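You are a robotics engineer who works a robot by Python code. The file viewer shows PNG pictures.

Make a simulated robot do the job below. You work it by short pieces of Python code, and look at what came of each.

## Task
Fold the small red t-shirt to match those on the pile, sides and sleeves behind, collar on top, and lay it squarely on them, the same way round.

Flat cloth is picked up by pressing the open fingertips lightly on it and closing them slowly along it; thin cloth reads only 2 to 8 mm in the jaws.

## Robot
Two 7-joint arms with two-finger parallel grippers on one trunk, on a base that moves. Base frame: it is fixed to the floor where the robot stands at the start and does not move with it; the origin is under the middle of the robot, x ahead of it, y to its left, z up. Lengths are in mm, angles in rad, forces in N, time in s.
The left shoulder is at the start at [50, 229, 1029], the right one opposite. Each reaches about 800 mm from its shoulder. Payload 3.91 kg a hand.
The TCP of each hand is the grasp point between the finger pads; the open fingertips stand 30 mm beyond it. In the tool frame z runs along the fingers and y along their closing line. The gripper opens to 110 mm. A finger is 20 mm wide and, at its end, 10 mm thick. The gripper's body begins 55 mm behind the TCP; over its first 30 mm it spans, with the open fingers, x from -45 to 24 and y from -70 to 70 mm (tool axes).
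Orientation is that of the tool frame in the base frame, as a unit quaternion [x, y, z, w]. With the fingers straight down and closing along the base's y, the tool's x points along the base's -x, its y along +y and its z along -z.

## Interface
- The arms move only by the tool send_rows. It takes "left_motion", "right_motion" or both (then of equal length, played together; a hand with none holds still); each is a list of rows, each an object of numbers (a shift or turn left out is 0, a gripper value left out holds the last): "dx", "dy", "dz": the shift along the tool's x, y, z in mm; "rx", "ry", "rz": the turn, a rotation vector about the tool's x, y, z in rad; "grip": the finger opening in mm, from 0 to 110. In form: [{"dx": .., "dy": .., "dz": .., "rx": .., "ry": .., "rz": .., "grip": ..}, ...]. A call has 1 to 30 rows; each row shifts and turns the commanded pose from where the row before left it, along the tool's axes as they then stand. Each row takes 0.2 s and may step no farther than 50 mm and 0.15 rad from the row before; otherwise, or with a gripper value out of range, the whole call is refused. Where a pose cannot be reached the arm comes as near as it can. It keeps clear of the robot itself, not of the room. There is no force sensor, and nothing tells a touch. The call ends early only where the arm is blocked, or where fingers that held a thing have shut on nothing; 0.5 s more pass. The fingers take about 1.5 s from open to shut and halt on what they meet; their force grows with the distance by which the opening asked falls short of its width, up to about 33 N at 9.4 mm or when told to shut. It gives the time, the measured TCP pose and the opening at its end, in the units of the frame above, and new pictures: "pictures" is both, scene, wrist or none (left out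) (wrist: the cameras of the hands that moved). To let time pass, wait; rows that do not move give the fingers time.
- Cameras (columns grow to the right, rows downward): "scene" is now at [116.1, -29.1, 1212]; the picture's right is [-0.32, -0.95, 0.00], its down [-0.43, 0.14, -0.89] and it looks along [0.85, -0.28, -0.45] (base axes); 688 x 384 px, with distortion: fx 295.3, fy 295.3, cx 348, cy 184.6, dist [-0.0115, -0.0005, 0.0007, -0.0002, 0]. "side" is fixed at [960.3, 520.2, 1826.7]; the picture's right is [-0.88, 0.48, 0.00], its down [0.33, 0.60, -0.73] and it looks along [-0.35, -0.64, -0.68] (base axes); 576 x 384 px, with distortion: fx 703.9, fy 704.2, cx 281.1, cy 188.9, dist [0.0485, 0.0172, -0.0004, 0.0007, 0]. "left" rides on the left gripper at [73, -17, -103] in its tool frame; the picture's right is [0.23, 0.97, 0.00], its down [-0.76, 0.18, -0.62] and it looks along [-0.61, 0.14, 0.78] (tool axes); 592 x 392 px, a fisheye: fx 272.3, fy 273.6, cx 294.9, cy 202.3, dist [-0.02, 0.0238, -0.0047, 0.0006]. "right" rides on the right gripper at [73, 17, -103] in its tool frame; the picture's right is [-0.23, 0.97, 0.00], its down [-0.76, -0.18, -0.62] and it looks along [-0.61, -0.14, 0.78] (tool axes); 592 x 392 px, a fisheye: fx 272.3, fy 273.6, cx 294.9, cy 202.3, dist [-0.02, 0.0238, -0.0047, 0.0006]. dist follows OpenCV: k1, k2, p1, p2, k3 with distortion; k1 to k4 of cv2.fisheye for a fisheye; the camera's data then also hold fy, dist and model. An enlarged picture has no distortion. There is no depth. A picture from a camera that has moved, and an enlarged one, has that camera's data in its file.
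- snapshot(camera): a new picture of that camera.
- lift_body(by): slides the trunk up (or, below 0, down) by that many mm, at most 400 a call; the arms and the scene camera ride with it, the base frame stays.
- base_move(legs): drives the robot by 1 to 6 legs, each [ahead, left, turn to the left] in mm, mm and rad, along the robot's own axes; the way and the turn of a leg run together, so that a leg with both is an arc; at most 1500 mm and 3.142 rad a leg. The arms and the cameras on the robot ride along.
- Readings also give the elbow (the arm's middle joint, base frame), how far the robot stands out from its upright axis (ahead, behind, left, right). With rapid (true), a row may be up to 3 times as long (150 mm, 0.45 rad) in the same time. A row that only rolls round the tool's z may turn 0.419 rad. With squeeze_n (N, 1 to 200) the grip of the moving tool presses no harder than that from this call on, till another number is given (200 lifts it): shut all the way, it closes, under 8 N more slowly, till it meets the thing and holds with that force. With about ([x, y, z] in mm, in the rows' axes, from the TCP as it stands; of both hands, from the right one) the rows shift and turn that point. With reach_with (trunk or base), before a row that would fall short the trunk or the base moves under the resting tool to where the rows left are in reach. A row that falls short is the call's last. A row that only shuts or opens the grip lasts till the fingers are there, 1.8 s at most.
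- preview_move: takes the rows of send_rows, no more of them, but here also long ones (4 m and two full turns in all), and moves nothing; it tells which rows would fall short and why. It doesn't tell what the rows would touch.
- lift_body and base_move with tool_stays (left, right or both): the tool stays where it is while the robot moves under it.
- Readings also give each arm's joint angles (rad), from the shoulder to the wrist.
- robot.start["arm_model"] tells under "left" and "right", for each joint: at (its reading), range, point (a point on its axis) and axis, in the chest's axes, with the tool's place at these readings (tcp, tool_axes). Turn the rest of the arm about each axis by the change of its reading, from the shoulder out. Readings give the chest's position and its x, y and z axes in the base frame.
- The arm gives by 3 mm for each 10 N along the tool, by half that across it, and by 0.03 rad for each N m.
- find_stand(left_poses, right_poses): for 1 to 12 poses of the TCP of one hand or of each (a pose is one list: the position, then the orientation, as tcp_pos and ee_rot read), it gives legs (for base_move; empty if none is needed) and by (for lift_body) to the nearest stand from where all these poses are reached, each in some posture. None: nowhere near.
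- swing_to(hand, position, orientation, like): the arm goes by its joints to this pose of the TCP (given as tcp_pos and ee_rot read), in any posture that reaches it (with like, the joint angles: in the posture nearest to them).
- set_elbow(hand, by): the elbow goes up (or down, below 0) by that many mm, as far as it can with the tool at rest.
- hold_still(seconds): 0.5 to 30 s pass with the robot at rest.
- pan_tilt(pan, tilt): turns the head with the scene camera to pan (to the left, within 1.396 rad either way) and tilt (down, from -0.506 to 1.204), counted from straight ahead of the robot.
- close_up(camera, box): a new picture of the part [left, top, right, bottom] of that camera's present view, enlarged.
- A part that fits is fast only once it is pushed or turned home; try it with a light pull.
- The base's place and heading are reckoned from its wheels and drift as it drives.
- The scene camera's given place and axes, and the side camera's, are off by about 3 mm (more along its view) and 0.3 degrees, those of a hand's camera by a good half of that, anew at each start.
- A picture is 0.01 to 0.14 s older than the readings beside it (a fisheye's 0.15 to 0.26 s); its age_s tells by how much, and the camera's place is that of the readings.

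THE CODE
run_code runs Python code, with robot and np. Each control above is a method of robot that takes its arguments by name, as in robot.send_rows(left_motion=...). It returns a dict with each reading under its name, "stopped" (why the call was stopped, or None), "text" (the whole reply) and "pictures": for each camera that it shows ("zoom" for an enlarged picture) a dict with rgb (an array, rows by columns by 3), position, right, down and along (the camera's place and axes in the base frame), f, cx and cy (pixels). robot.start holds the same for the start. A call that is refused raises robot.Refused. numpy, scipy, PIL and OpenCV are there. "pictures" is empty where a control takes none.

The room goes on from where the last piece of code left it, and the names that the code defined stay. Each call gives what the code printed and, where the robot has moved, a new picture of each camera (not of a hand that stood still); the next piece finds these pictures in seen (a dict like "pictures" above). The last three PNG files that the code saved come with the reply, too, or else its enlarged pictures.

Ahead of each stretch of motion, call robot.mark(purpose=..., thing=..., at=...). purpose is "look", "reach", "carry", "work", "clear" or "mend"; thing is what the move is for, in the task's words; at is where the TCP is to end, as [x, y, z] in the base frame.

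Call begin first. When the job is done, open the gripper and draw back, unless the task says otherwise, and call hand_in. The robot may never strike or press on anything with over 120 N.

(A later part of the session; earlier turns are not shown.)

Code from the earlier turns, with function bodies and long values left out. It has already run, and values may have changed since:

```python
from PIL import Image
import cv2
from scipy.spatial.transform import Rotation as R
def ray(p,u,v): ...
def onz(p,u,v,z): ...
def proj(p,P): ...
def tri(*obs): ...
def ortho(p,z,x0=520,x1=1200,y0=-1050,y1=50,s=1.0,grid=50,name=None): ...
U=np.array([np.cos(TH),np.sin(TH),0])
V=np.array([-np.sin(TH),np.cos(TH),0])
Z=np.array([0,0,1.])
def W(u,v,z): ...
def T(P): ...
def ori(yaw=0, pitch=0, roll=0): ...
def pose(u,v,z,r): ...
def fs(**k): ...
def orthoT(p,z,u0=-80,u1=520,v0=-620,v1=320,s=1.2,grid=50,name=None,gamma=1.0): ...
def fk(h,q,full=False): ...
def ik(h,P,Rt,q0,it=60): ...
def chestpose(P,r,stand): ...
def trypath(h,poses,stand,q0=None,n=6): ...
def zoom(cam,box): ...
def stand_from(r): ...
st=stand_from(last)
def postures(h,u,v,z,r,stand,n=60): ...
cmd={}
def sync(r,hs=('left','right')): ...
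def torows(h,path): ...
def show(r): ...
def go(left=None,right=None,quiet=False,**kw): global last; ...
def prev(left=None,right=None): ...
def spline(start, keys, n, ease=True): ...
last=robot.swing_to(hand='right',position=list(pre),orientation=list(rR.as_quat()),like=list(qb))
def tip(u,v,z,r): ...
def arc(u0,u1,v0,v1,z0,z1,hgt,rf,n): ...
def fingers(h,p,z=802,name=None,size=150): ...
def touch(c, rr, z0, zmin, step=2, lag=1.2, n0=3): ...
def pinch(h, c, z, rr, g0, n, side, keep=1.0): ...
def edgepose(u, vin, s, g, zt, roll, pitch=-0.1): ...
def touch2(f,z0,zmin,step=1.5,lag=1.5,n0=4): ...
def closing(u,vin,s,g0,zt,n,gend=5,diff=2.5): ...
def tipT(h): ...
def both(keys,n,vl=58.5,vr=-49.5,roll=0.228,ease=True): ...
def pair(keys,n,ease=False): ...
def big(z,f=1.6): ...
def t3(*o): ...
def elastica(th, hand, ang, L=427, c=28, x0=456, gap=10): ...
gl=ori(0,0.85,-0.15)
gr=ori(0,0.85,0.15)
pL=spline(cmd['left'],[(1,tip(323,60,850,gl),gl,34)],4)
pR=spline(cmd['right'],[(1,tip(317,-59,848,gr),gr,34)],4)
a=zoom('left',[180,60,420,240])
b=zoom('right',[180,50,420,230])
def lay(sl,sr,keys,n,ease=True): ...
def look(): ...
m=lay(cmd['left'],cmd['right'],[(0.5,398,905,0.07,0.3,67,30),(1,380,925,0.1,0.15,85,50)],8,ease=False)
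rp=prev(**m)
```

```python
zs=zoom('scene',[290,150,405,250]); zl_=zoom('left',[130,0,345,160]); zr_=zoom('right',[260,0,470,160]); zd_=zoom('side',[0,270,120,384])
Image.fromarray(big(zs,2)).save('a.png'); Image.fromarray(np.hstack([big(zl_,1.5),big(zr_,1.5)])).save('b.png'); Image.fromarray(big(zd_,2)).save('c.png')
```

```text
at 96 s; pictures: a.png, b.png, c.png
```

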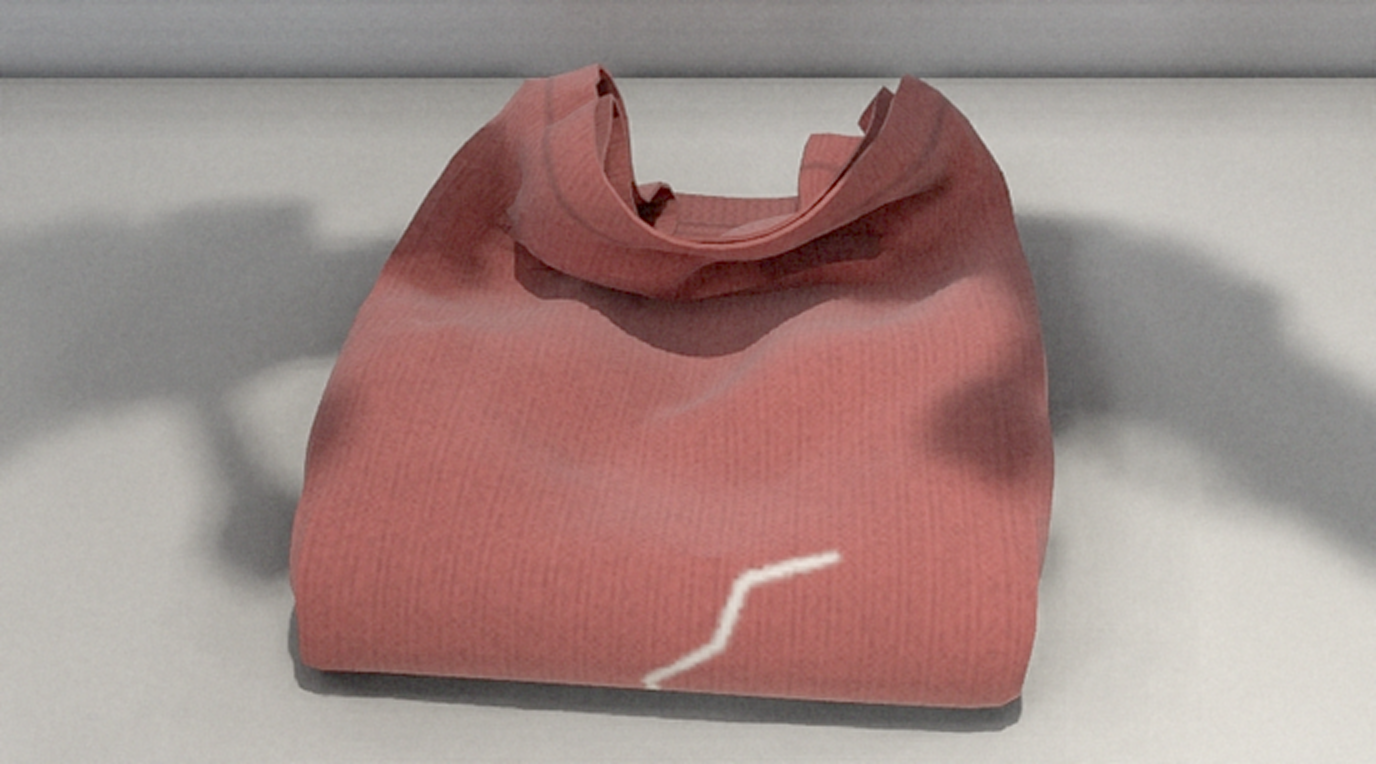

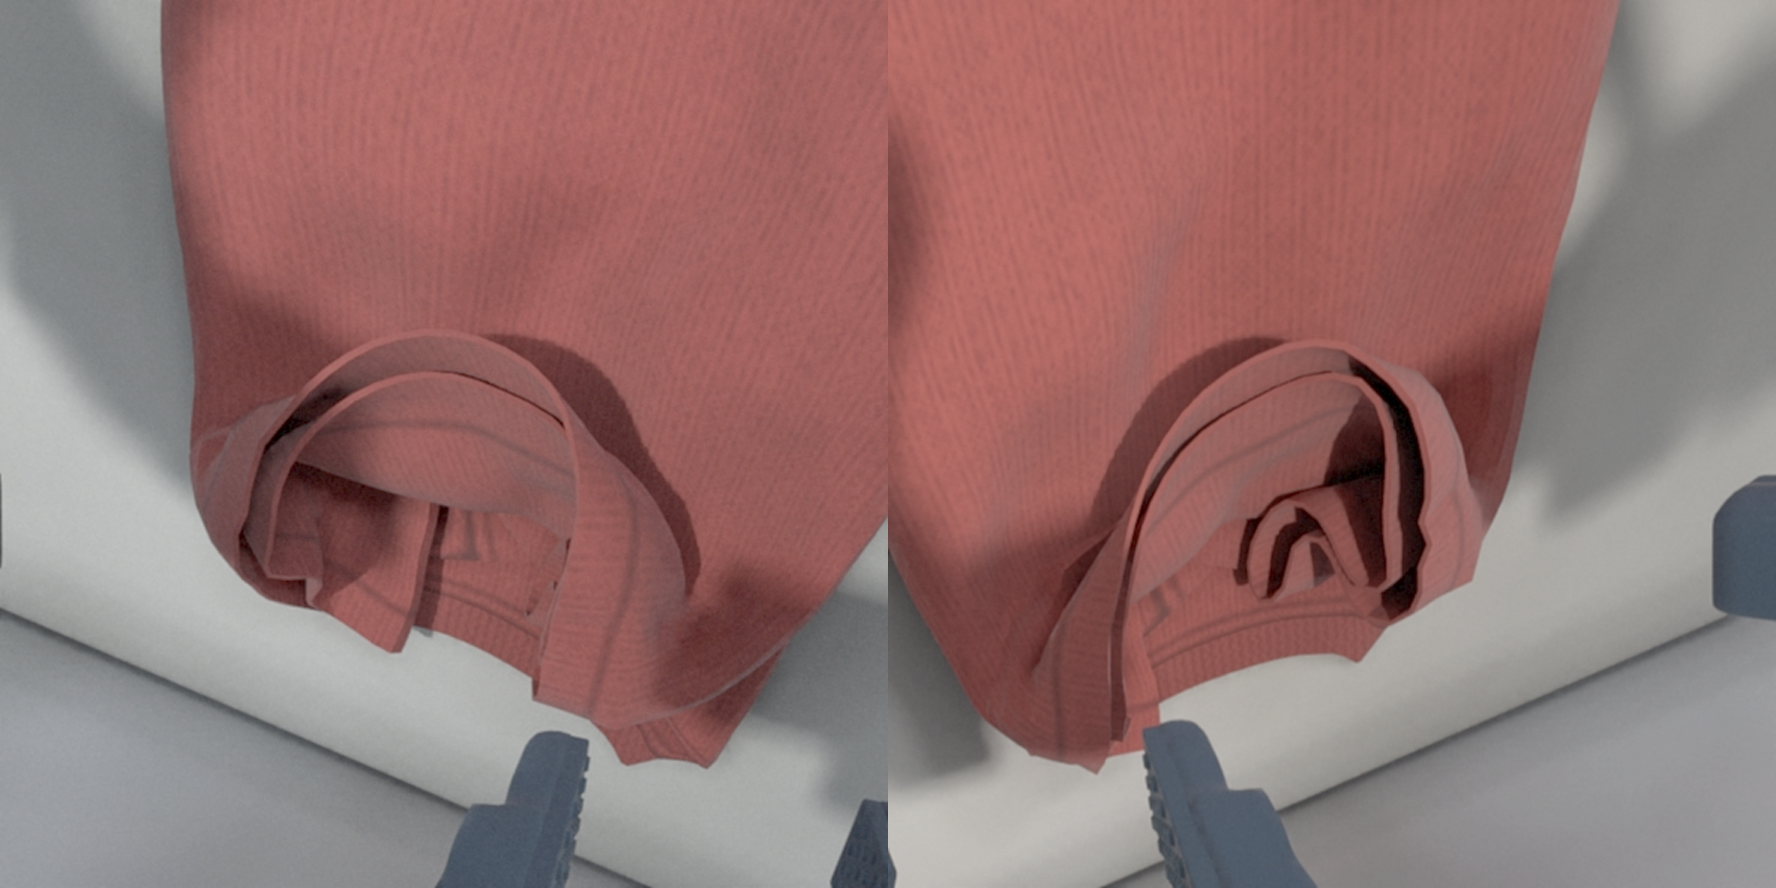

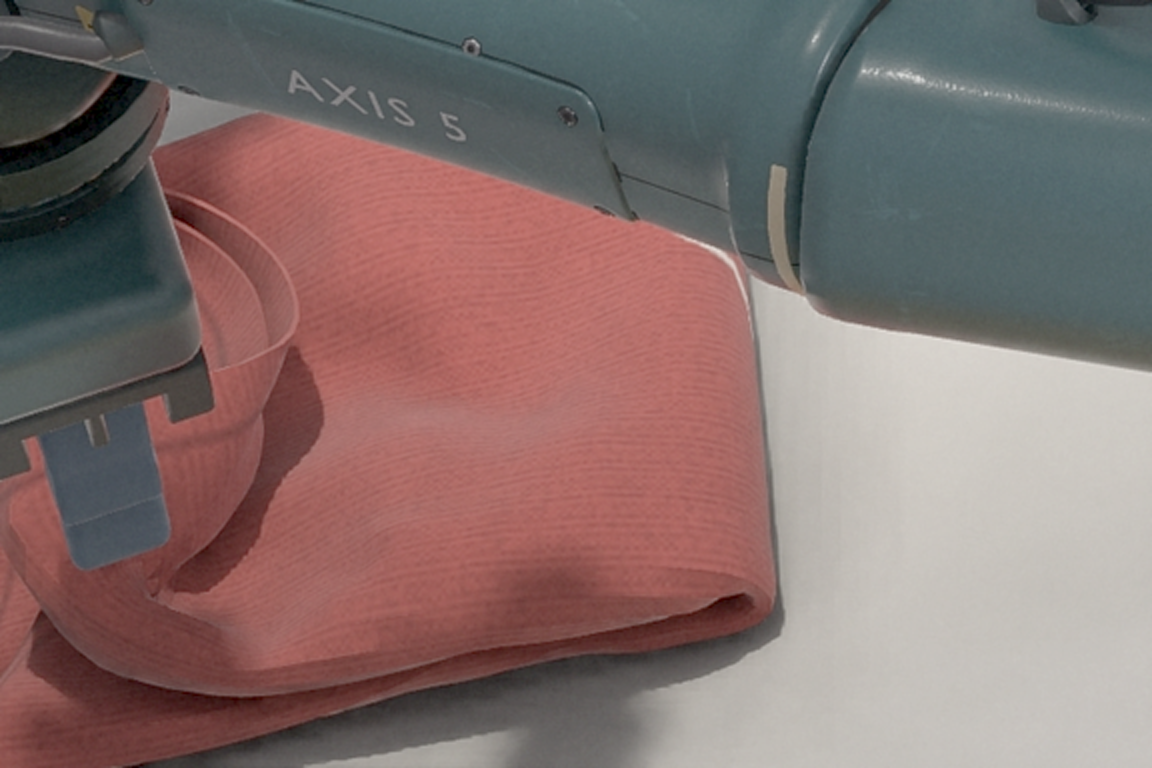

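```python
print('hem mid',t3((zs,705/2,247/2),(zl_,455/1.5,332/1.5),(zr_,405/1.5,345/1.5),(zd_,298/2,315/2)))
print('L tip',t3((zs,602/2,65/2),(zl_,535/1.5,690/1.5),(zr_,525/1.5,612/1.5)))
print('R tip',t3((zs,905/2,76/2),(zl_,262/1.5,578/1.5),(zr_,228/1.5,738/1.5)))
print('R flap',t3((zs,810/2,134/2),(zl_,402/1.5,652/1.5)))
print('L dent',t3((zs,512/2,225/2),(zl_,688/1.5,600/1.5),(zd_,75,297)))
print('collar L',t3((zl_,627/1.5,763/1.5),(zr_,470/1.5,660/1.5)), T(onz(zl_,627/1.5,763/1.5,803)),T(onz(zr_,470/1.5,660/1.5,801)),'collar R',T(onz(zr_,210/1.5,772/1.5,801)))
print('print end',t3((zs,838/2,556/2),(zd_,300,100)))
print('spine L',t3((zs,300/2,660/2),(zd_,772/2,605/2)))
print('spine line at 808',[T(onz(zs,x/2,y/2,808)) for x,y in ((320,668),(655,688),(1000,706))])
show(last)
```

```text
hem mid (array([342.4,  -2.6, 861.5]), [3.5, 3.3, 5.0, 3.9])
L tip (array([409.2,  24.8, 867.6]), [3.5, 3.3, 2.0])
R tip (array([417.1, -56.7, 856.9]), [6.2, 4.8, 4.5])
R flap (array([450.6, -34.3, 816.7]), [4.6, 4.6])
L dent (array([389.1,  50.1, 831.4]), [2.9, 5.9, 4.1])
collar L (array([471.5,  50.1, 783.8]), [1.6, 1.6]) [460.7  51.6 803. ] [458.1  41.2 801. ] collar R [456.8 -59.4 801. ]
print end (array([270.8, -38.2, 825.2]), [3.7, 3.7])
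spine L (array([251.1,  88.1, 809.3]), [1.6, 1.6])
spine line at 808 [array([248.2,  84.2, 808. ]), array([241.7,   6.9, 808. ]), array([236. , -71.3, 808. ])]
left at [378.7  84.4 954.5] off [ 0.4 -0.9  0.1] rot err 0.005 open 49.8 q [ 1.94  0.25 -1.93  0.99  2.06 -1.37  0.82] elb [ 110.  287. 1135.]
right at [373.3 -92.2 952.5] off [ 1.   0.7 -0.9] rot err 0.006 open 50.3 q [ 1.85  0.31 -1.71  1.04 -1.28  1.46 -2.28] elb [ 113. -304. 1109.]
t 95.8 stopped None chest [-2.2730e+02  4.0000e-01  1.0296e+03]
at 96 s; pictures: none, as the robot has not moved
```

```python
PY=-0.075
def spinepose(uin,v,g,zt,p):
    # right hand, closing across the fold; far finger's pad edge at uin, near fingertip's outer corner at height zt
    r=ori(-np.pi/2+PY,0,p)
    a=r.apply([0,g/2,30]); b=r.apply([0,-(g/2+10),30])
    P=W(uin,v,0)-a; P[2]=zt-b[2]
    return P,r,g
print(ori(-np.pi/2+PY,0,0.5).apply(np.eye(3))@np.array([U,V,Z]).T)
def K(u,v,z,yaw,roll,g=None,pitch=0): 
    r=ori(yaw,pitch,roll); return (tip(u,v,z,r),r,g)
Y0=-np.pi/2+PY; Y1=-1.5*np.pi
test=[K(300,-70,900,-0.9,0.15),spinepose(270,4,32,835,0.14),spinepose(270,4,10,798,0.3),K(262,4,812,Y0,0.85),K(290,0,900,Y0,0.5),K(330,-10,1010,Y0,0.1),K(310,-50,1085,Y0-0.3,0),K(270,-250,1100,-np.pi,0),K(300,-450,1100,Y1+0.3,-0.1),K(400,-468,1070,Y1,-0.6),K(310,-468,970,Y1,-0.75),K(215,-468,845,Y1,-0.85)]
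prev(right=test)
q=np.array(last['right_joint angles']); p0,r0=fk('right',q)
for (P_,r_,g_) in test:
    P,Rt=chestpose(P_,r_,st); rv=R.from_matrix(Rt@r0.T).as_rotvec()
    for k in range(1,9): q,e,pt=ik('right',p0+(P-p0)*k/8,R.from_rotvec(rv*k/8).as_matrix()@r0,q)
    p0,r0=P,Rt; print(T(P_),'err %.0f'%e,q.round(2),pt[3].round(0))
```

```text
[[ 0.07492971  0.99718882  0.        ]
 [ 0.87511552 -0.065757    0.47942554]
 [ 0.47807779 -0.03592322 -0.87758256]]
right hand would fall short: row 6 (row 6: the arm would meet the other arm; short by 37.0 mm and 0.122 rad; another posture of the arm reaches the last pose; with reach_with the robot looks for a place from which the rows are in reach)
[296.5 -72.8 929.7] err 0 [ 1.93  0.4  -1.81  1.46 -1.29  1.38 -1.23] [ 326. -333.   97.]
[250.    5.5 868.3] err 0 [ 1.92  0.17 -1.93  1.54 -1.34  1.27 -0.21] [ 342. -263.   99.]
[256.4   5.  831.1] err 0 [ 1.91  0.15 -2.03  1.63 -1.56  1.14 -0.03] [ 345. -257.   94.]
[239.5   5.7 831.8] err 0 [ 2.01  0.   -2.2   1.95 -2.2   1.25  0.67] [ 336. -214.  120.]
[275.7   1.1 926.3] err 0 [ 2.11  0.17 -2.    1.67 -1.57  1.18 -0.01] [ 319. -263.  152.]
[ 327.    -9.8 1039.9] err 0 [ 2.07  0.01 -1.82  0.87 -1.12  1.66 -0.68] [ 324. -214.  145.]
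[ 310.  -50. 1115.] err 0 [ 2.17  0.01 -1.81  0.68 -1.02  1.89 -0.51] [ 309. -214.  170.]
[ 270. -250. 1130.] err 0 [ 2.37  0.56 -2.01  1.14 -0.97  1.87  0.52] [ 246. -377.  191.]
[ 297.1 -450.9 1129.9] err 0 [ 2.36  0.68 -2.24  0.69 -1.06  1.86  1.18] [ 236. -411.  170.]
[ 383.1 -468.  1094.8] err 0 [ 2.34  0.84 -2.23  0.96 -1.15  1.21  1.57] [ 215. -450.  142.]
[ 289.6 -468.   992. ] err 0 [ 2.59  1.39 -2.4   1.73 -1.61  1.01  1.9 ] [ 100. -531.   52.]
[ 192.5 -468.   864.8] err 0 [ 2.52  2.02 -2.39  2.12 -2.04  0.99  1.83] [ -10. -514. -108.]
at 96 s; pictures: scene, side
```

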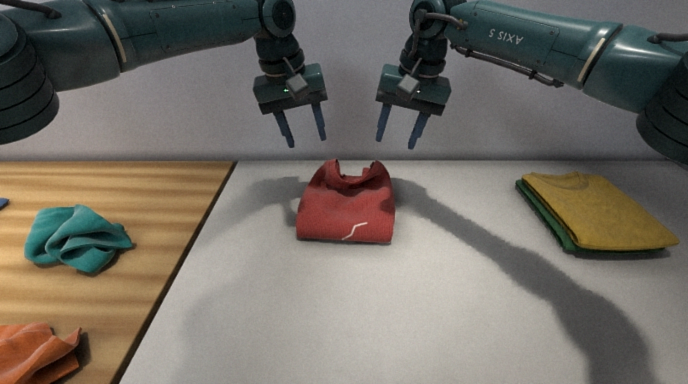

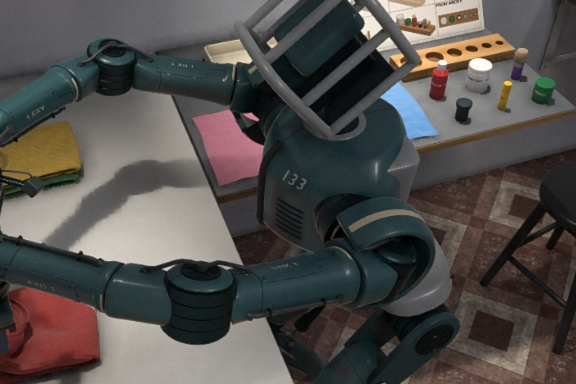

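```python
robot.mark(purpose='reach',thing='cross fold of the small red t-shirt',at=list(spinepose(270,5,32,798,0.14)[0]))
pR=spline(cmd['right'],[(0.5,*K(290,-70,905,-0.9,0.12,40)),(1,*spinepose(269,5,32,834,0.14))],16)
pL=spline(cmd['left'],[(0.5,*K(365,150,925,0,-0.1,40,0.05)),(1,*K(350,175,905,0,-0.05,30,0))],16)
rp=prev(left=pL,right=pR)
if 'every row' in rp['text']:
    r=go(left=pL,right=pR,pictures='wrist')
    Image.fromarray(np.hstack([fingers('right',r['pictures']['right'],z=806),big(zoom('right',[180,50,420,230]),600/592)])).save('a.png')
```

```text
every row is in reach
left at [351.  176.5 934.8] off [ 1.   0.  -0.2] rot err 0.005 open 31.3 q [ 1.97  0.43 -2.    1.12  2.05 -1.48  0.59] elb [  94.  342. 1134.]
right at [250.2   7.4 867. ] off [ 1.2  0.9 -0.3] rot err 0.006 open 31.9 q [ 1.94  0.15 -1.96  1.53 -1.31  1.25 -0.21] elb [ 113. -258. 1134.]
t 99.5 stopped None chest [-2.2750e+02  4.0000e-01  1.0293e+03]
at 99 s; pictures: scene, right, left, side, a.png
```

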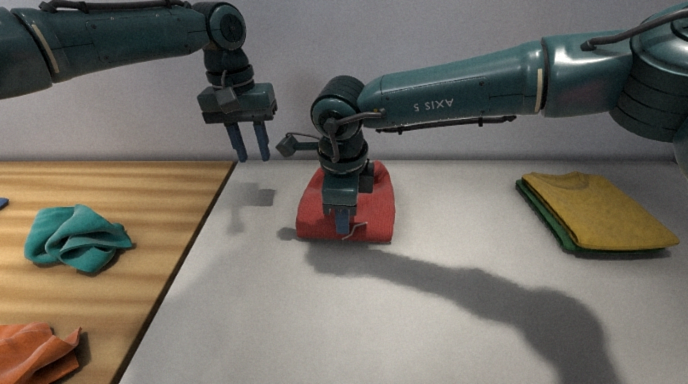

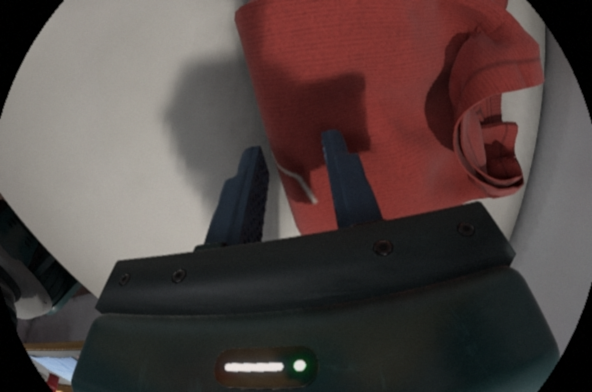

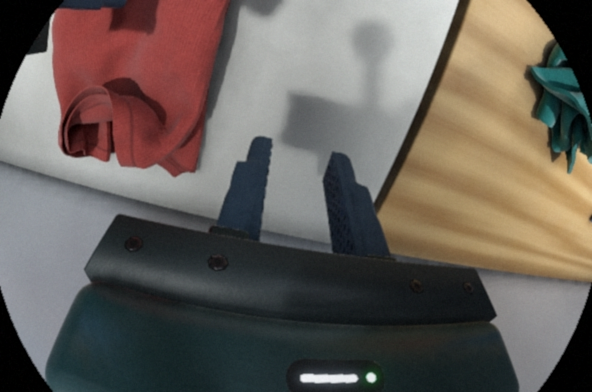

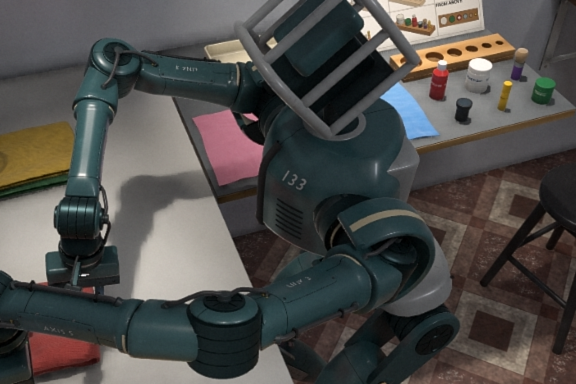

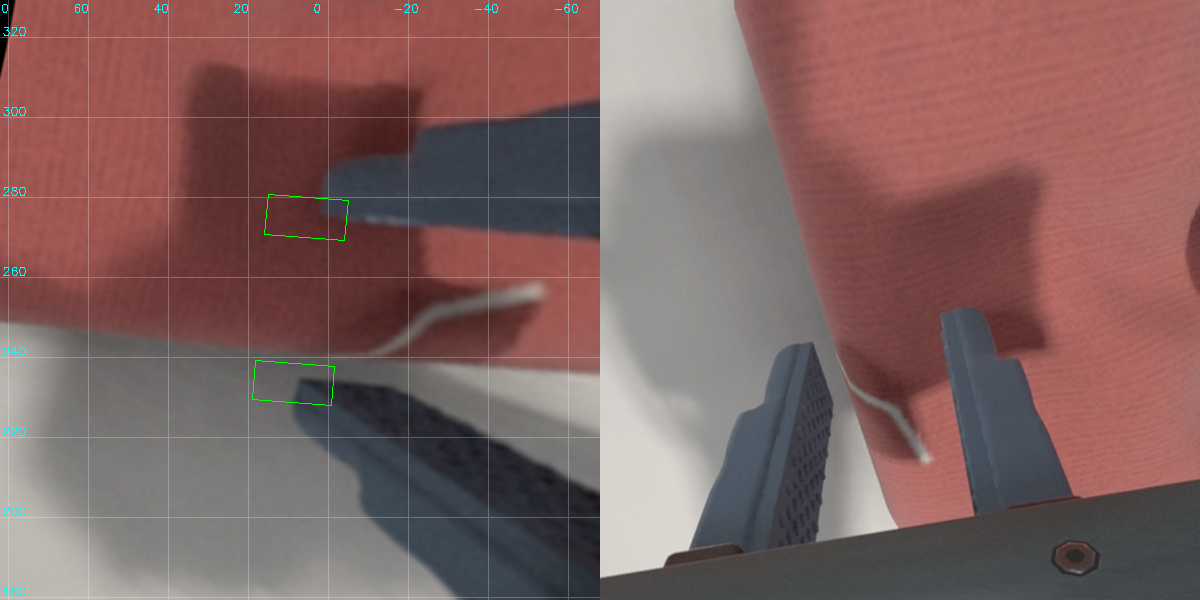

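```python
r=go(right=spline(cmd['right'],[(0.4,*spinepose(268,4,38,820,0.14)),(1,*spinepose(268,4,38,797,0.14))],6),pictures='wrist')
Image.fromarray(big(zoom('right',[180,50,420,230]),1.5)).save('a.png')
```

```text
left at [350.8 175.9 935.2] off [ 0.8 -0.6  0.2] rot err 0.006 open 31.3 q [ 1.97  0.43 -2.    1.12  2.05 -1.48  0.59] elb [  94.  341. 1133.]
right at [246.2   6.2 831.1] off [1.1 0.5 0.3] rot err 0.004 open 38.0 q [ 1.9   0.14 -2.02  1.55 -1.36  1.18 -0.17] elb [ 118. -255. 1121.]
t 101.1 stopped None chest [-2.277e+02  5.000e-01  1.029e+03]
at 101 s; pictures: scene, right, side, a.png
```

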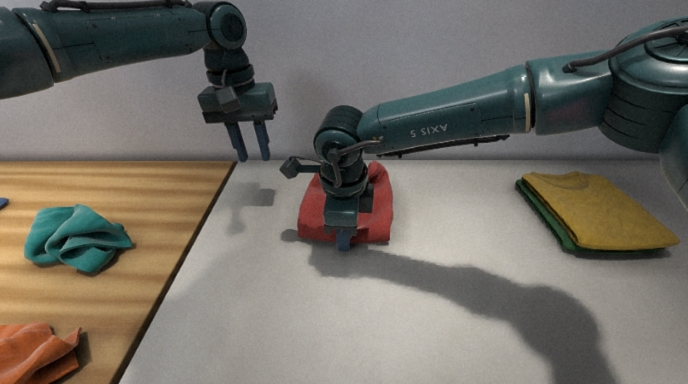

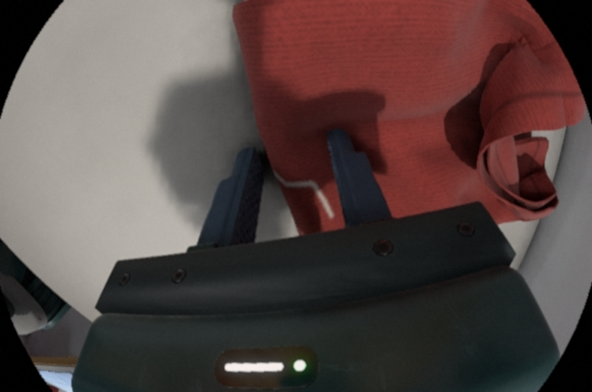

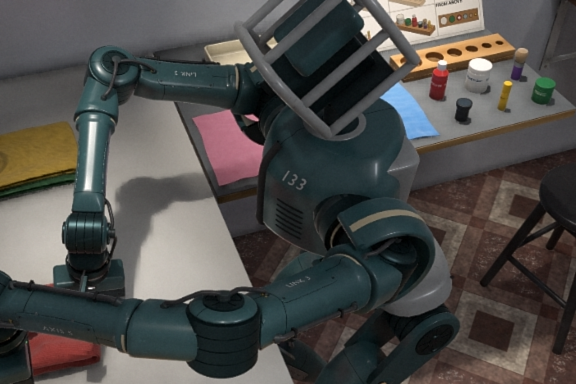

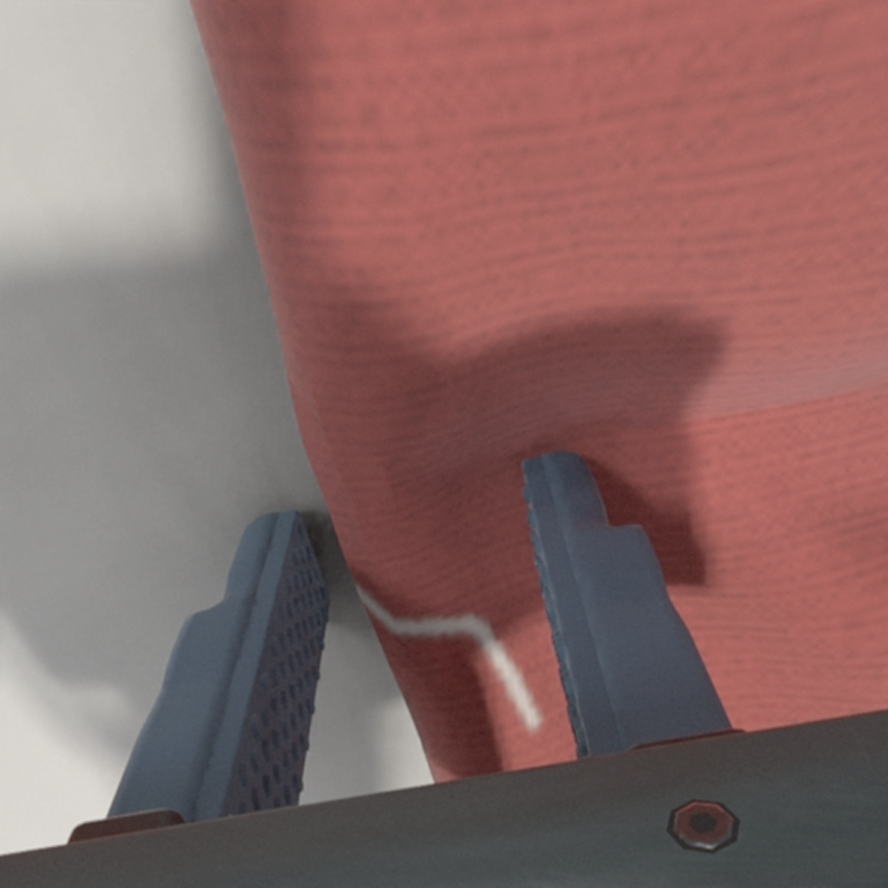

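```python
zz=touch2({'right':lambda z:spinepose(268,4,38,z,0.14)[:2]+(None,)},{'right':795},790,n0=1)
zt=zz['right']; cr=[]
for i in range(1,10):
    g=38*(1-i/9); ge=max(g,8); P,r_,_=spinepose(268,4,ge,zt,min(0.34,np.arcsin(6.5/(ge+10)))); cr.append((P,r_,g))
cr+=[(cr[-1][0],cr[-1][1],0.)]*2
r=go(right=cr,pictures='wrist')
Image.fromarray(big(zoom('right',[180,50,420,230]),1.5)).save('a.png')
Image.fromarray(big(zoom('scene',[280,150,415,260]),1.6)).save('b.png')
```

```text
right 795 off 1.6
left at [350.6 175.8 935.5] off [ 0.6 -0.7  0.5] rot err 0.006 open 31.3 q [ 1.97  0.43 -2.    1.12  2.05 -1.48  0.59] elb [  94.  341. 1134.]
right at [254.9   6.3 830.2] off [0.6 1.3 2.2] rot err 0.006 open 7.1 q [ 1.96  0.12 -2.08  1.66 -1.57  1.08  0.03] elb [ 112. -250. 1137.]
t 112.2 stopped None chest [-2.278e+02  3.000e-01  1.029e+03]
at 113 s; pictures: scene, right, side, a.png, b.png
```

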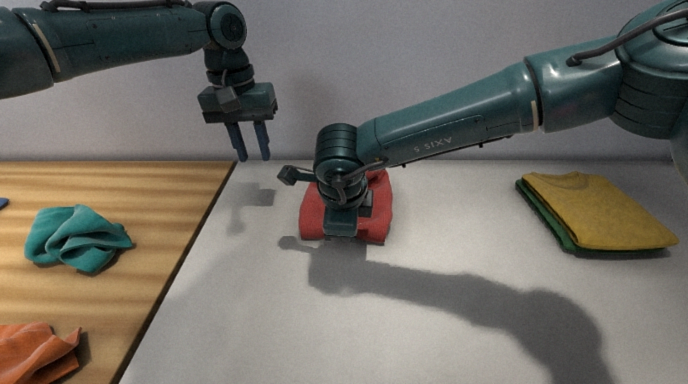

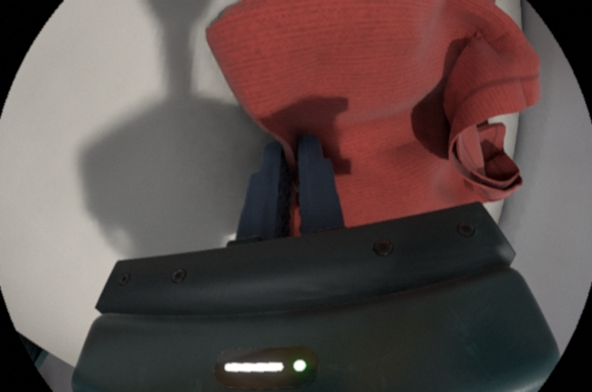

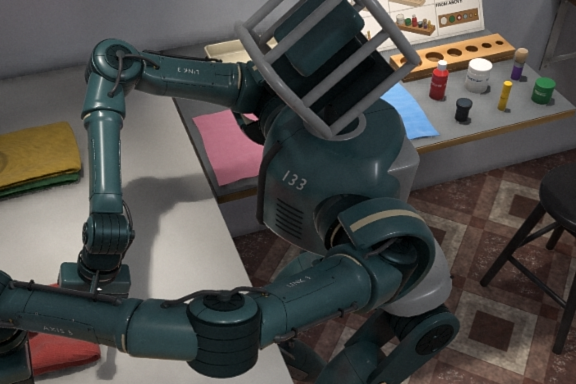

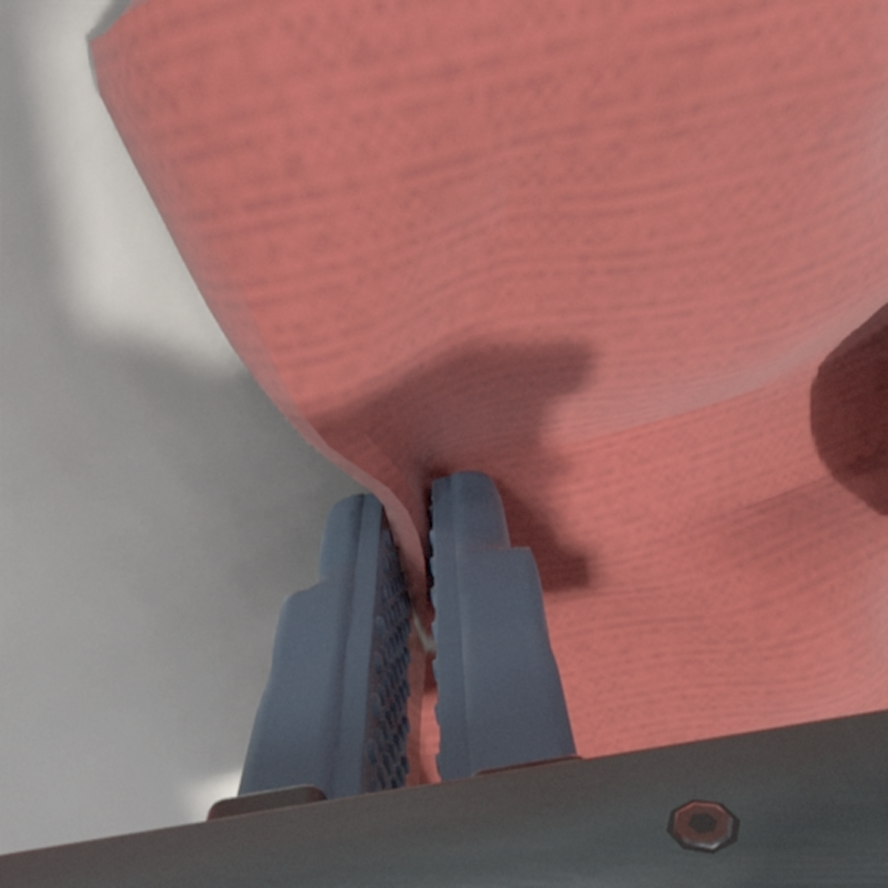

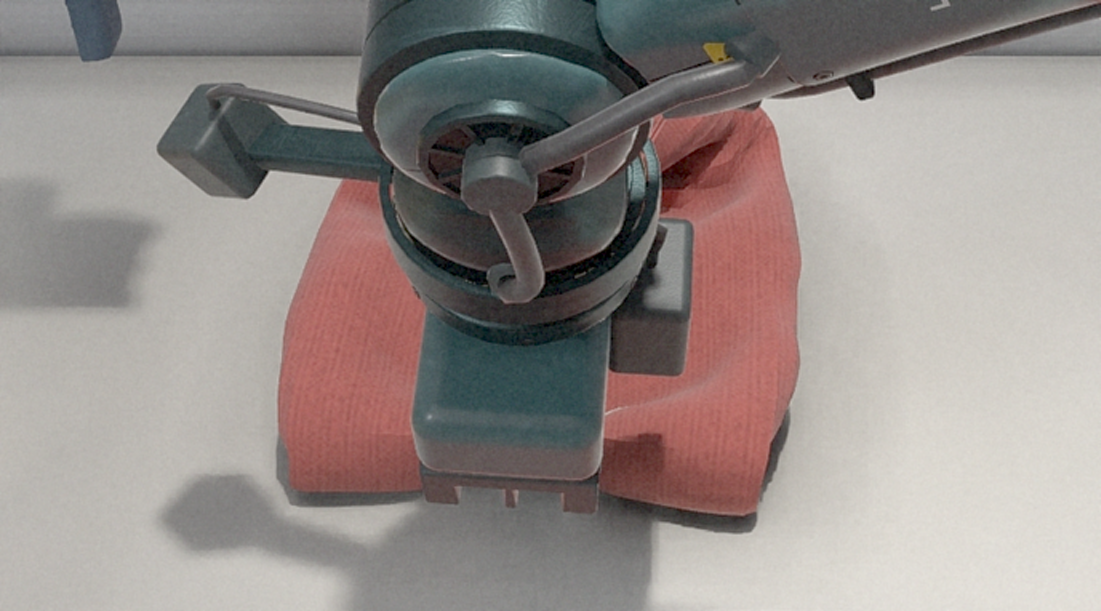

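```python
robot.mark(purpose='mend',thing='smooth the hem of the small red t-shirt flat',at=list(W(420,-8,862)))
print(tipT('right'))
pR=spline(cmd['right'],[(0.7,*K(263,4,812,Y0,0.95)),(1,*K(263,4,812,Y0,0.95))],12)
pL=spline(cmd['left'],[(0.35,*K(340,140,900,-0.05,-0.03,26,-0.05)),(0.75,*K(318,25,885,PY,0,24,-0.1)),(1,*K(320,-1,838,PY,0,24,-0.12))],12,ease=False)
sL=spline(pL[-1],[(0.45,*K(370,-4,834,PY,0,28,-0.05)),(1,*K(428,-8,830,PY,0,64,0.22))],14,ease=False)
rp=prev(left=pL+sL,right=pR+[pR[-1]]*14)
if 'every row' in rp['text']:
    r=go(left=pL+sL,right=pR+[pR[-1]]*14,pictures='both')
    Image.fromarray(np.hstack([big(zoom('left',[130,0,470,260]),1.4),big(zoom('right',[260,0,560,260]),1.4)])).save('a.png')
    Image.fromarray(big(zoom('scene',[280,140,415,260]),1.6)).save('b.png')
```

```text
[264.2   4.3 799.7]
every row is in reach
left at [422.3  -9.1 860.2] off [ 0.8 -1.6  0.9] rot err 0.007 open 64.3 q [ 1.69 -0.2  -1.98  0.43  1.9  -1.31  0.54] elb [ 121.  148. 1057.]
right at [239.3   7.2 829.3] off [ 0.6  1.4 -0.2] rot err 0.003 open 4.6 q [ 2.03 -0.08 -2.27  1.96 -2.27  1.28  0.81] elb [ 103. -191. 1155.]
t 118.9 stopped None chest [-2.2740e+02  5.0000e-01  1.0292e+03]
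at 119 s; pictures: scene, right, left, side, a.png, b.png
```

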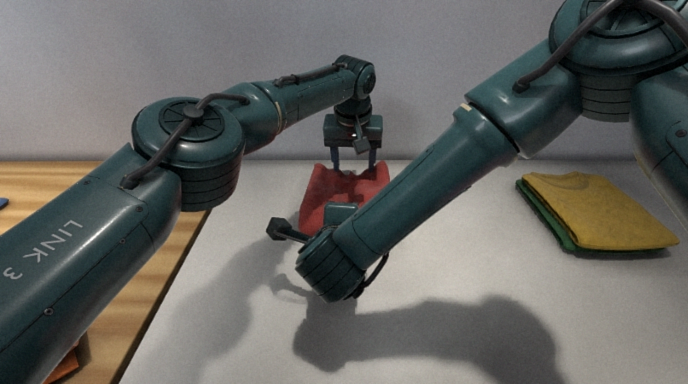

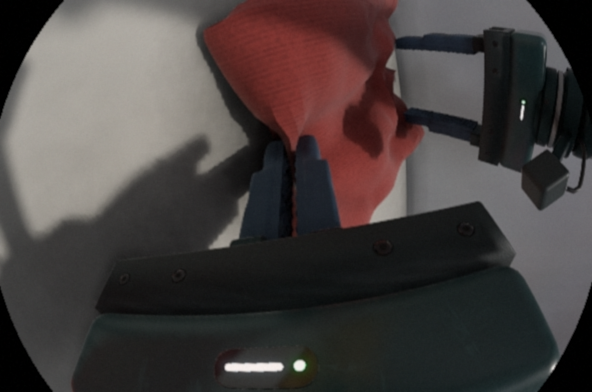

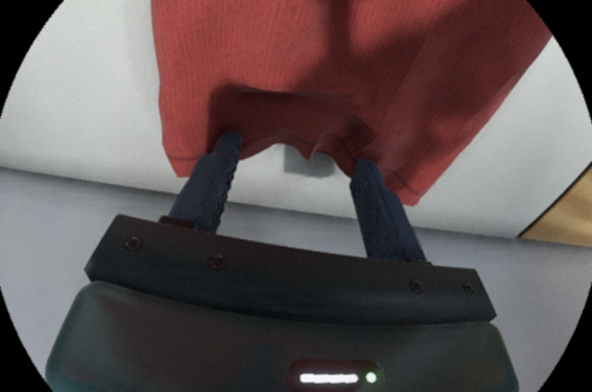

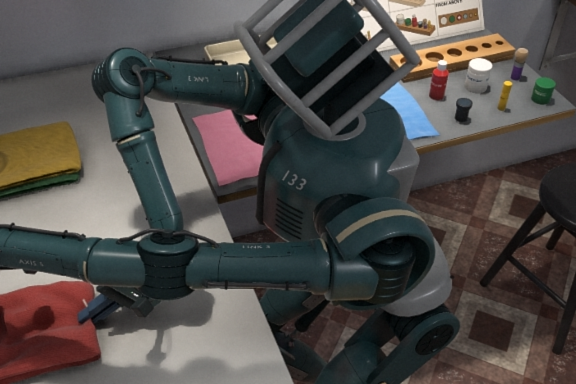

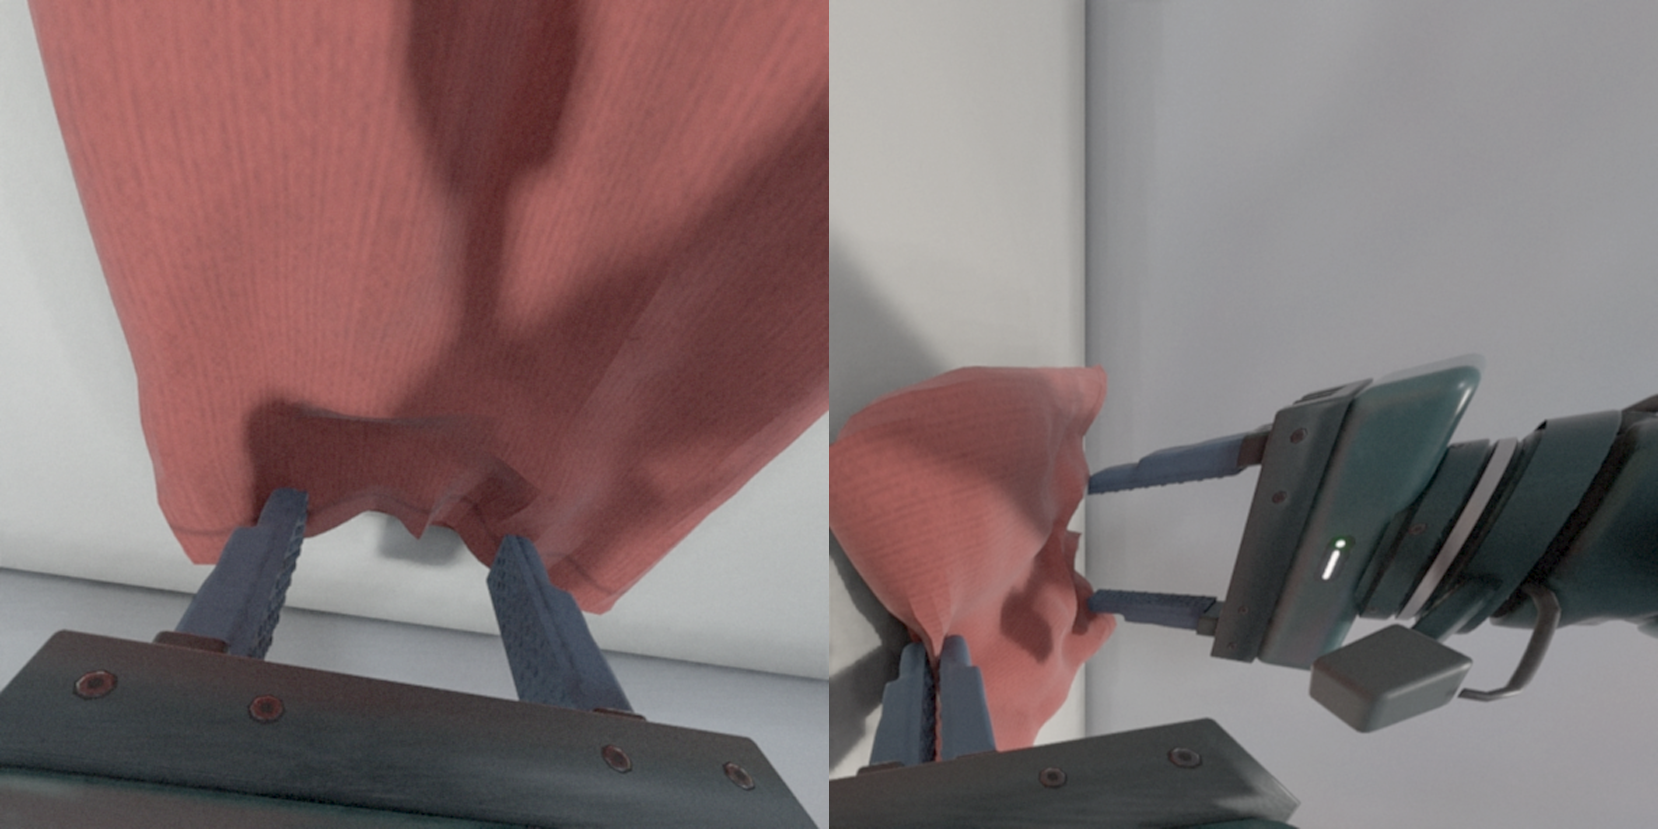

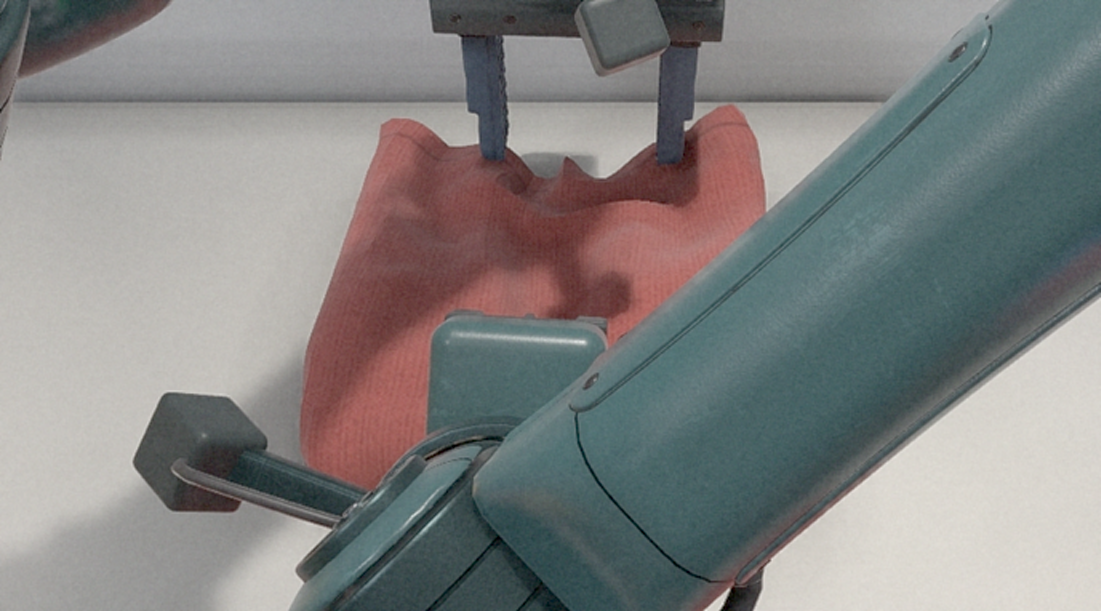

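```python
sL=spline(cmd['left'],[(0.6,*K(432,-3,824,PY,0,110,0.27)),(1,*K(434,-3,809,PY,0,110,0.27))],10,ease=False)
r=go(left=sL,pictures='wrist')
im1=big(zoom('scene',[280,140,415,260]),1.3)
robot.mark(purpose='clear',thing='hem of the small red t-shirt',at=list(W(300,230,950)))
uL=spline(cmd['left'],[(0.3,*K(420,10,870,PY,0,110,0.25)),(1,*K(300,230,925,0,0,110,0.2))],13)
r=go(left=uL,pictures='both')
Image.fromarray(np.vstack([im1,big(zoom('scene',[280,140,415,260]),1.3)])).save('a.png')
Image.fromarray(np.hstack([big(zoom('left',[20,40,200,220]),1.4),big(zoom('right',[200,0,480,260]),1.4)])).save('b.png')
Image.fromarray(big(zoom('side',[0,260,130,384]),2)).save('c.png')
```

```text
left at [426.3  -3.6 839.3] off [ 0.3 -1.2  1.4] rot err 0.005 open 110.0 q [ 1.7  -0.15 -2.07  0.55  1.93 -1.19  0.6 ] elb [ 125.  164. 1058.]
right at [239.3   7.1 829.4] off [ 0.6  1.3 -0.1] rot err 0.003 open 4.6 q [ 2.03 -0.08 -2.27  1.96 -2.27  1.28  0.81] elb [ 103. -191. 1154.]
t 121.4 stopped None chest [-2.2770e+02  1.0000e-01  1.0283e+03]
left at [293.8 230.1 954.8] off [-0.2  0.1  0.4] rot err 0.010 open 110.0 q [ 2.23  0.72 -2.16  1.64  1.91 -1.29  0.77] elb [  23.  420. 1170.]
right at [239.4   7.  829.3] off [ 0.7  1.2 -0.2] rot err 0.003 open 4.6 q [ 2.03 -0.08 -2.27  1.96 -2.27  1.28  0.81] elb [ 103. -191. 1154.]
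t 124.6 stopped None chest [-2.2750e+02  1.0000e-01  1.0283e+03]
at 125 s; pictures: scene, left, side, a.png, b.png, c.png
```

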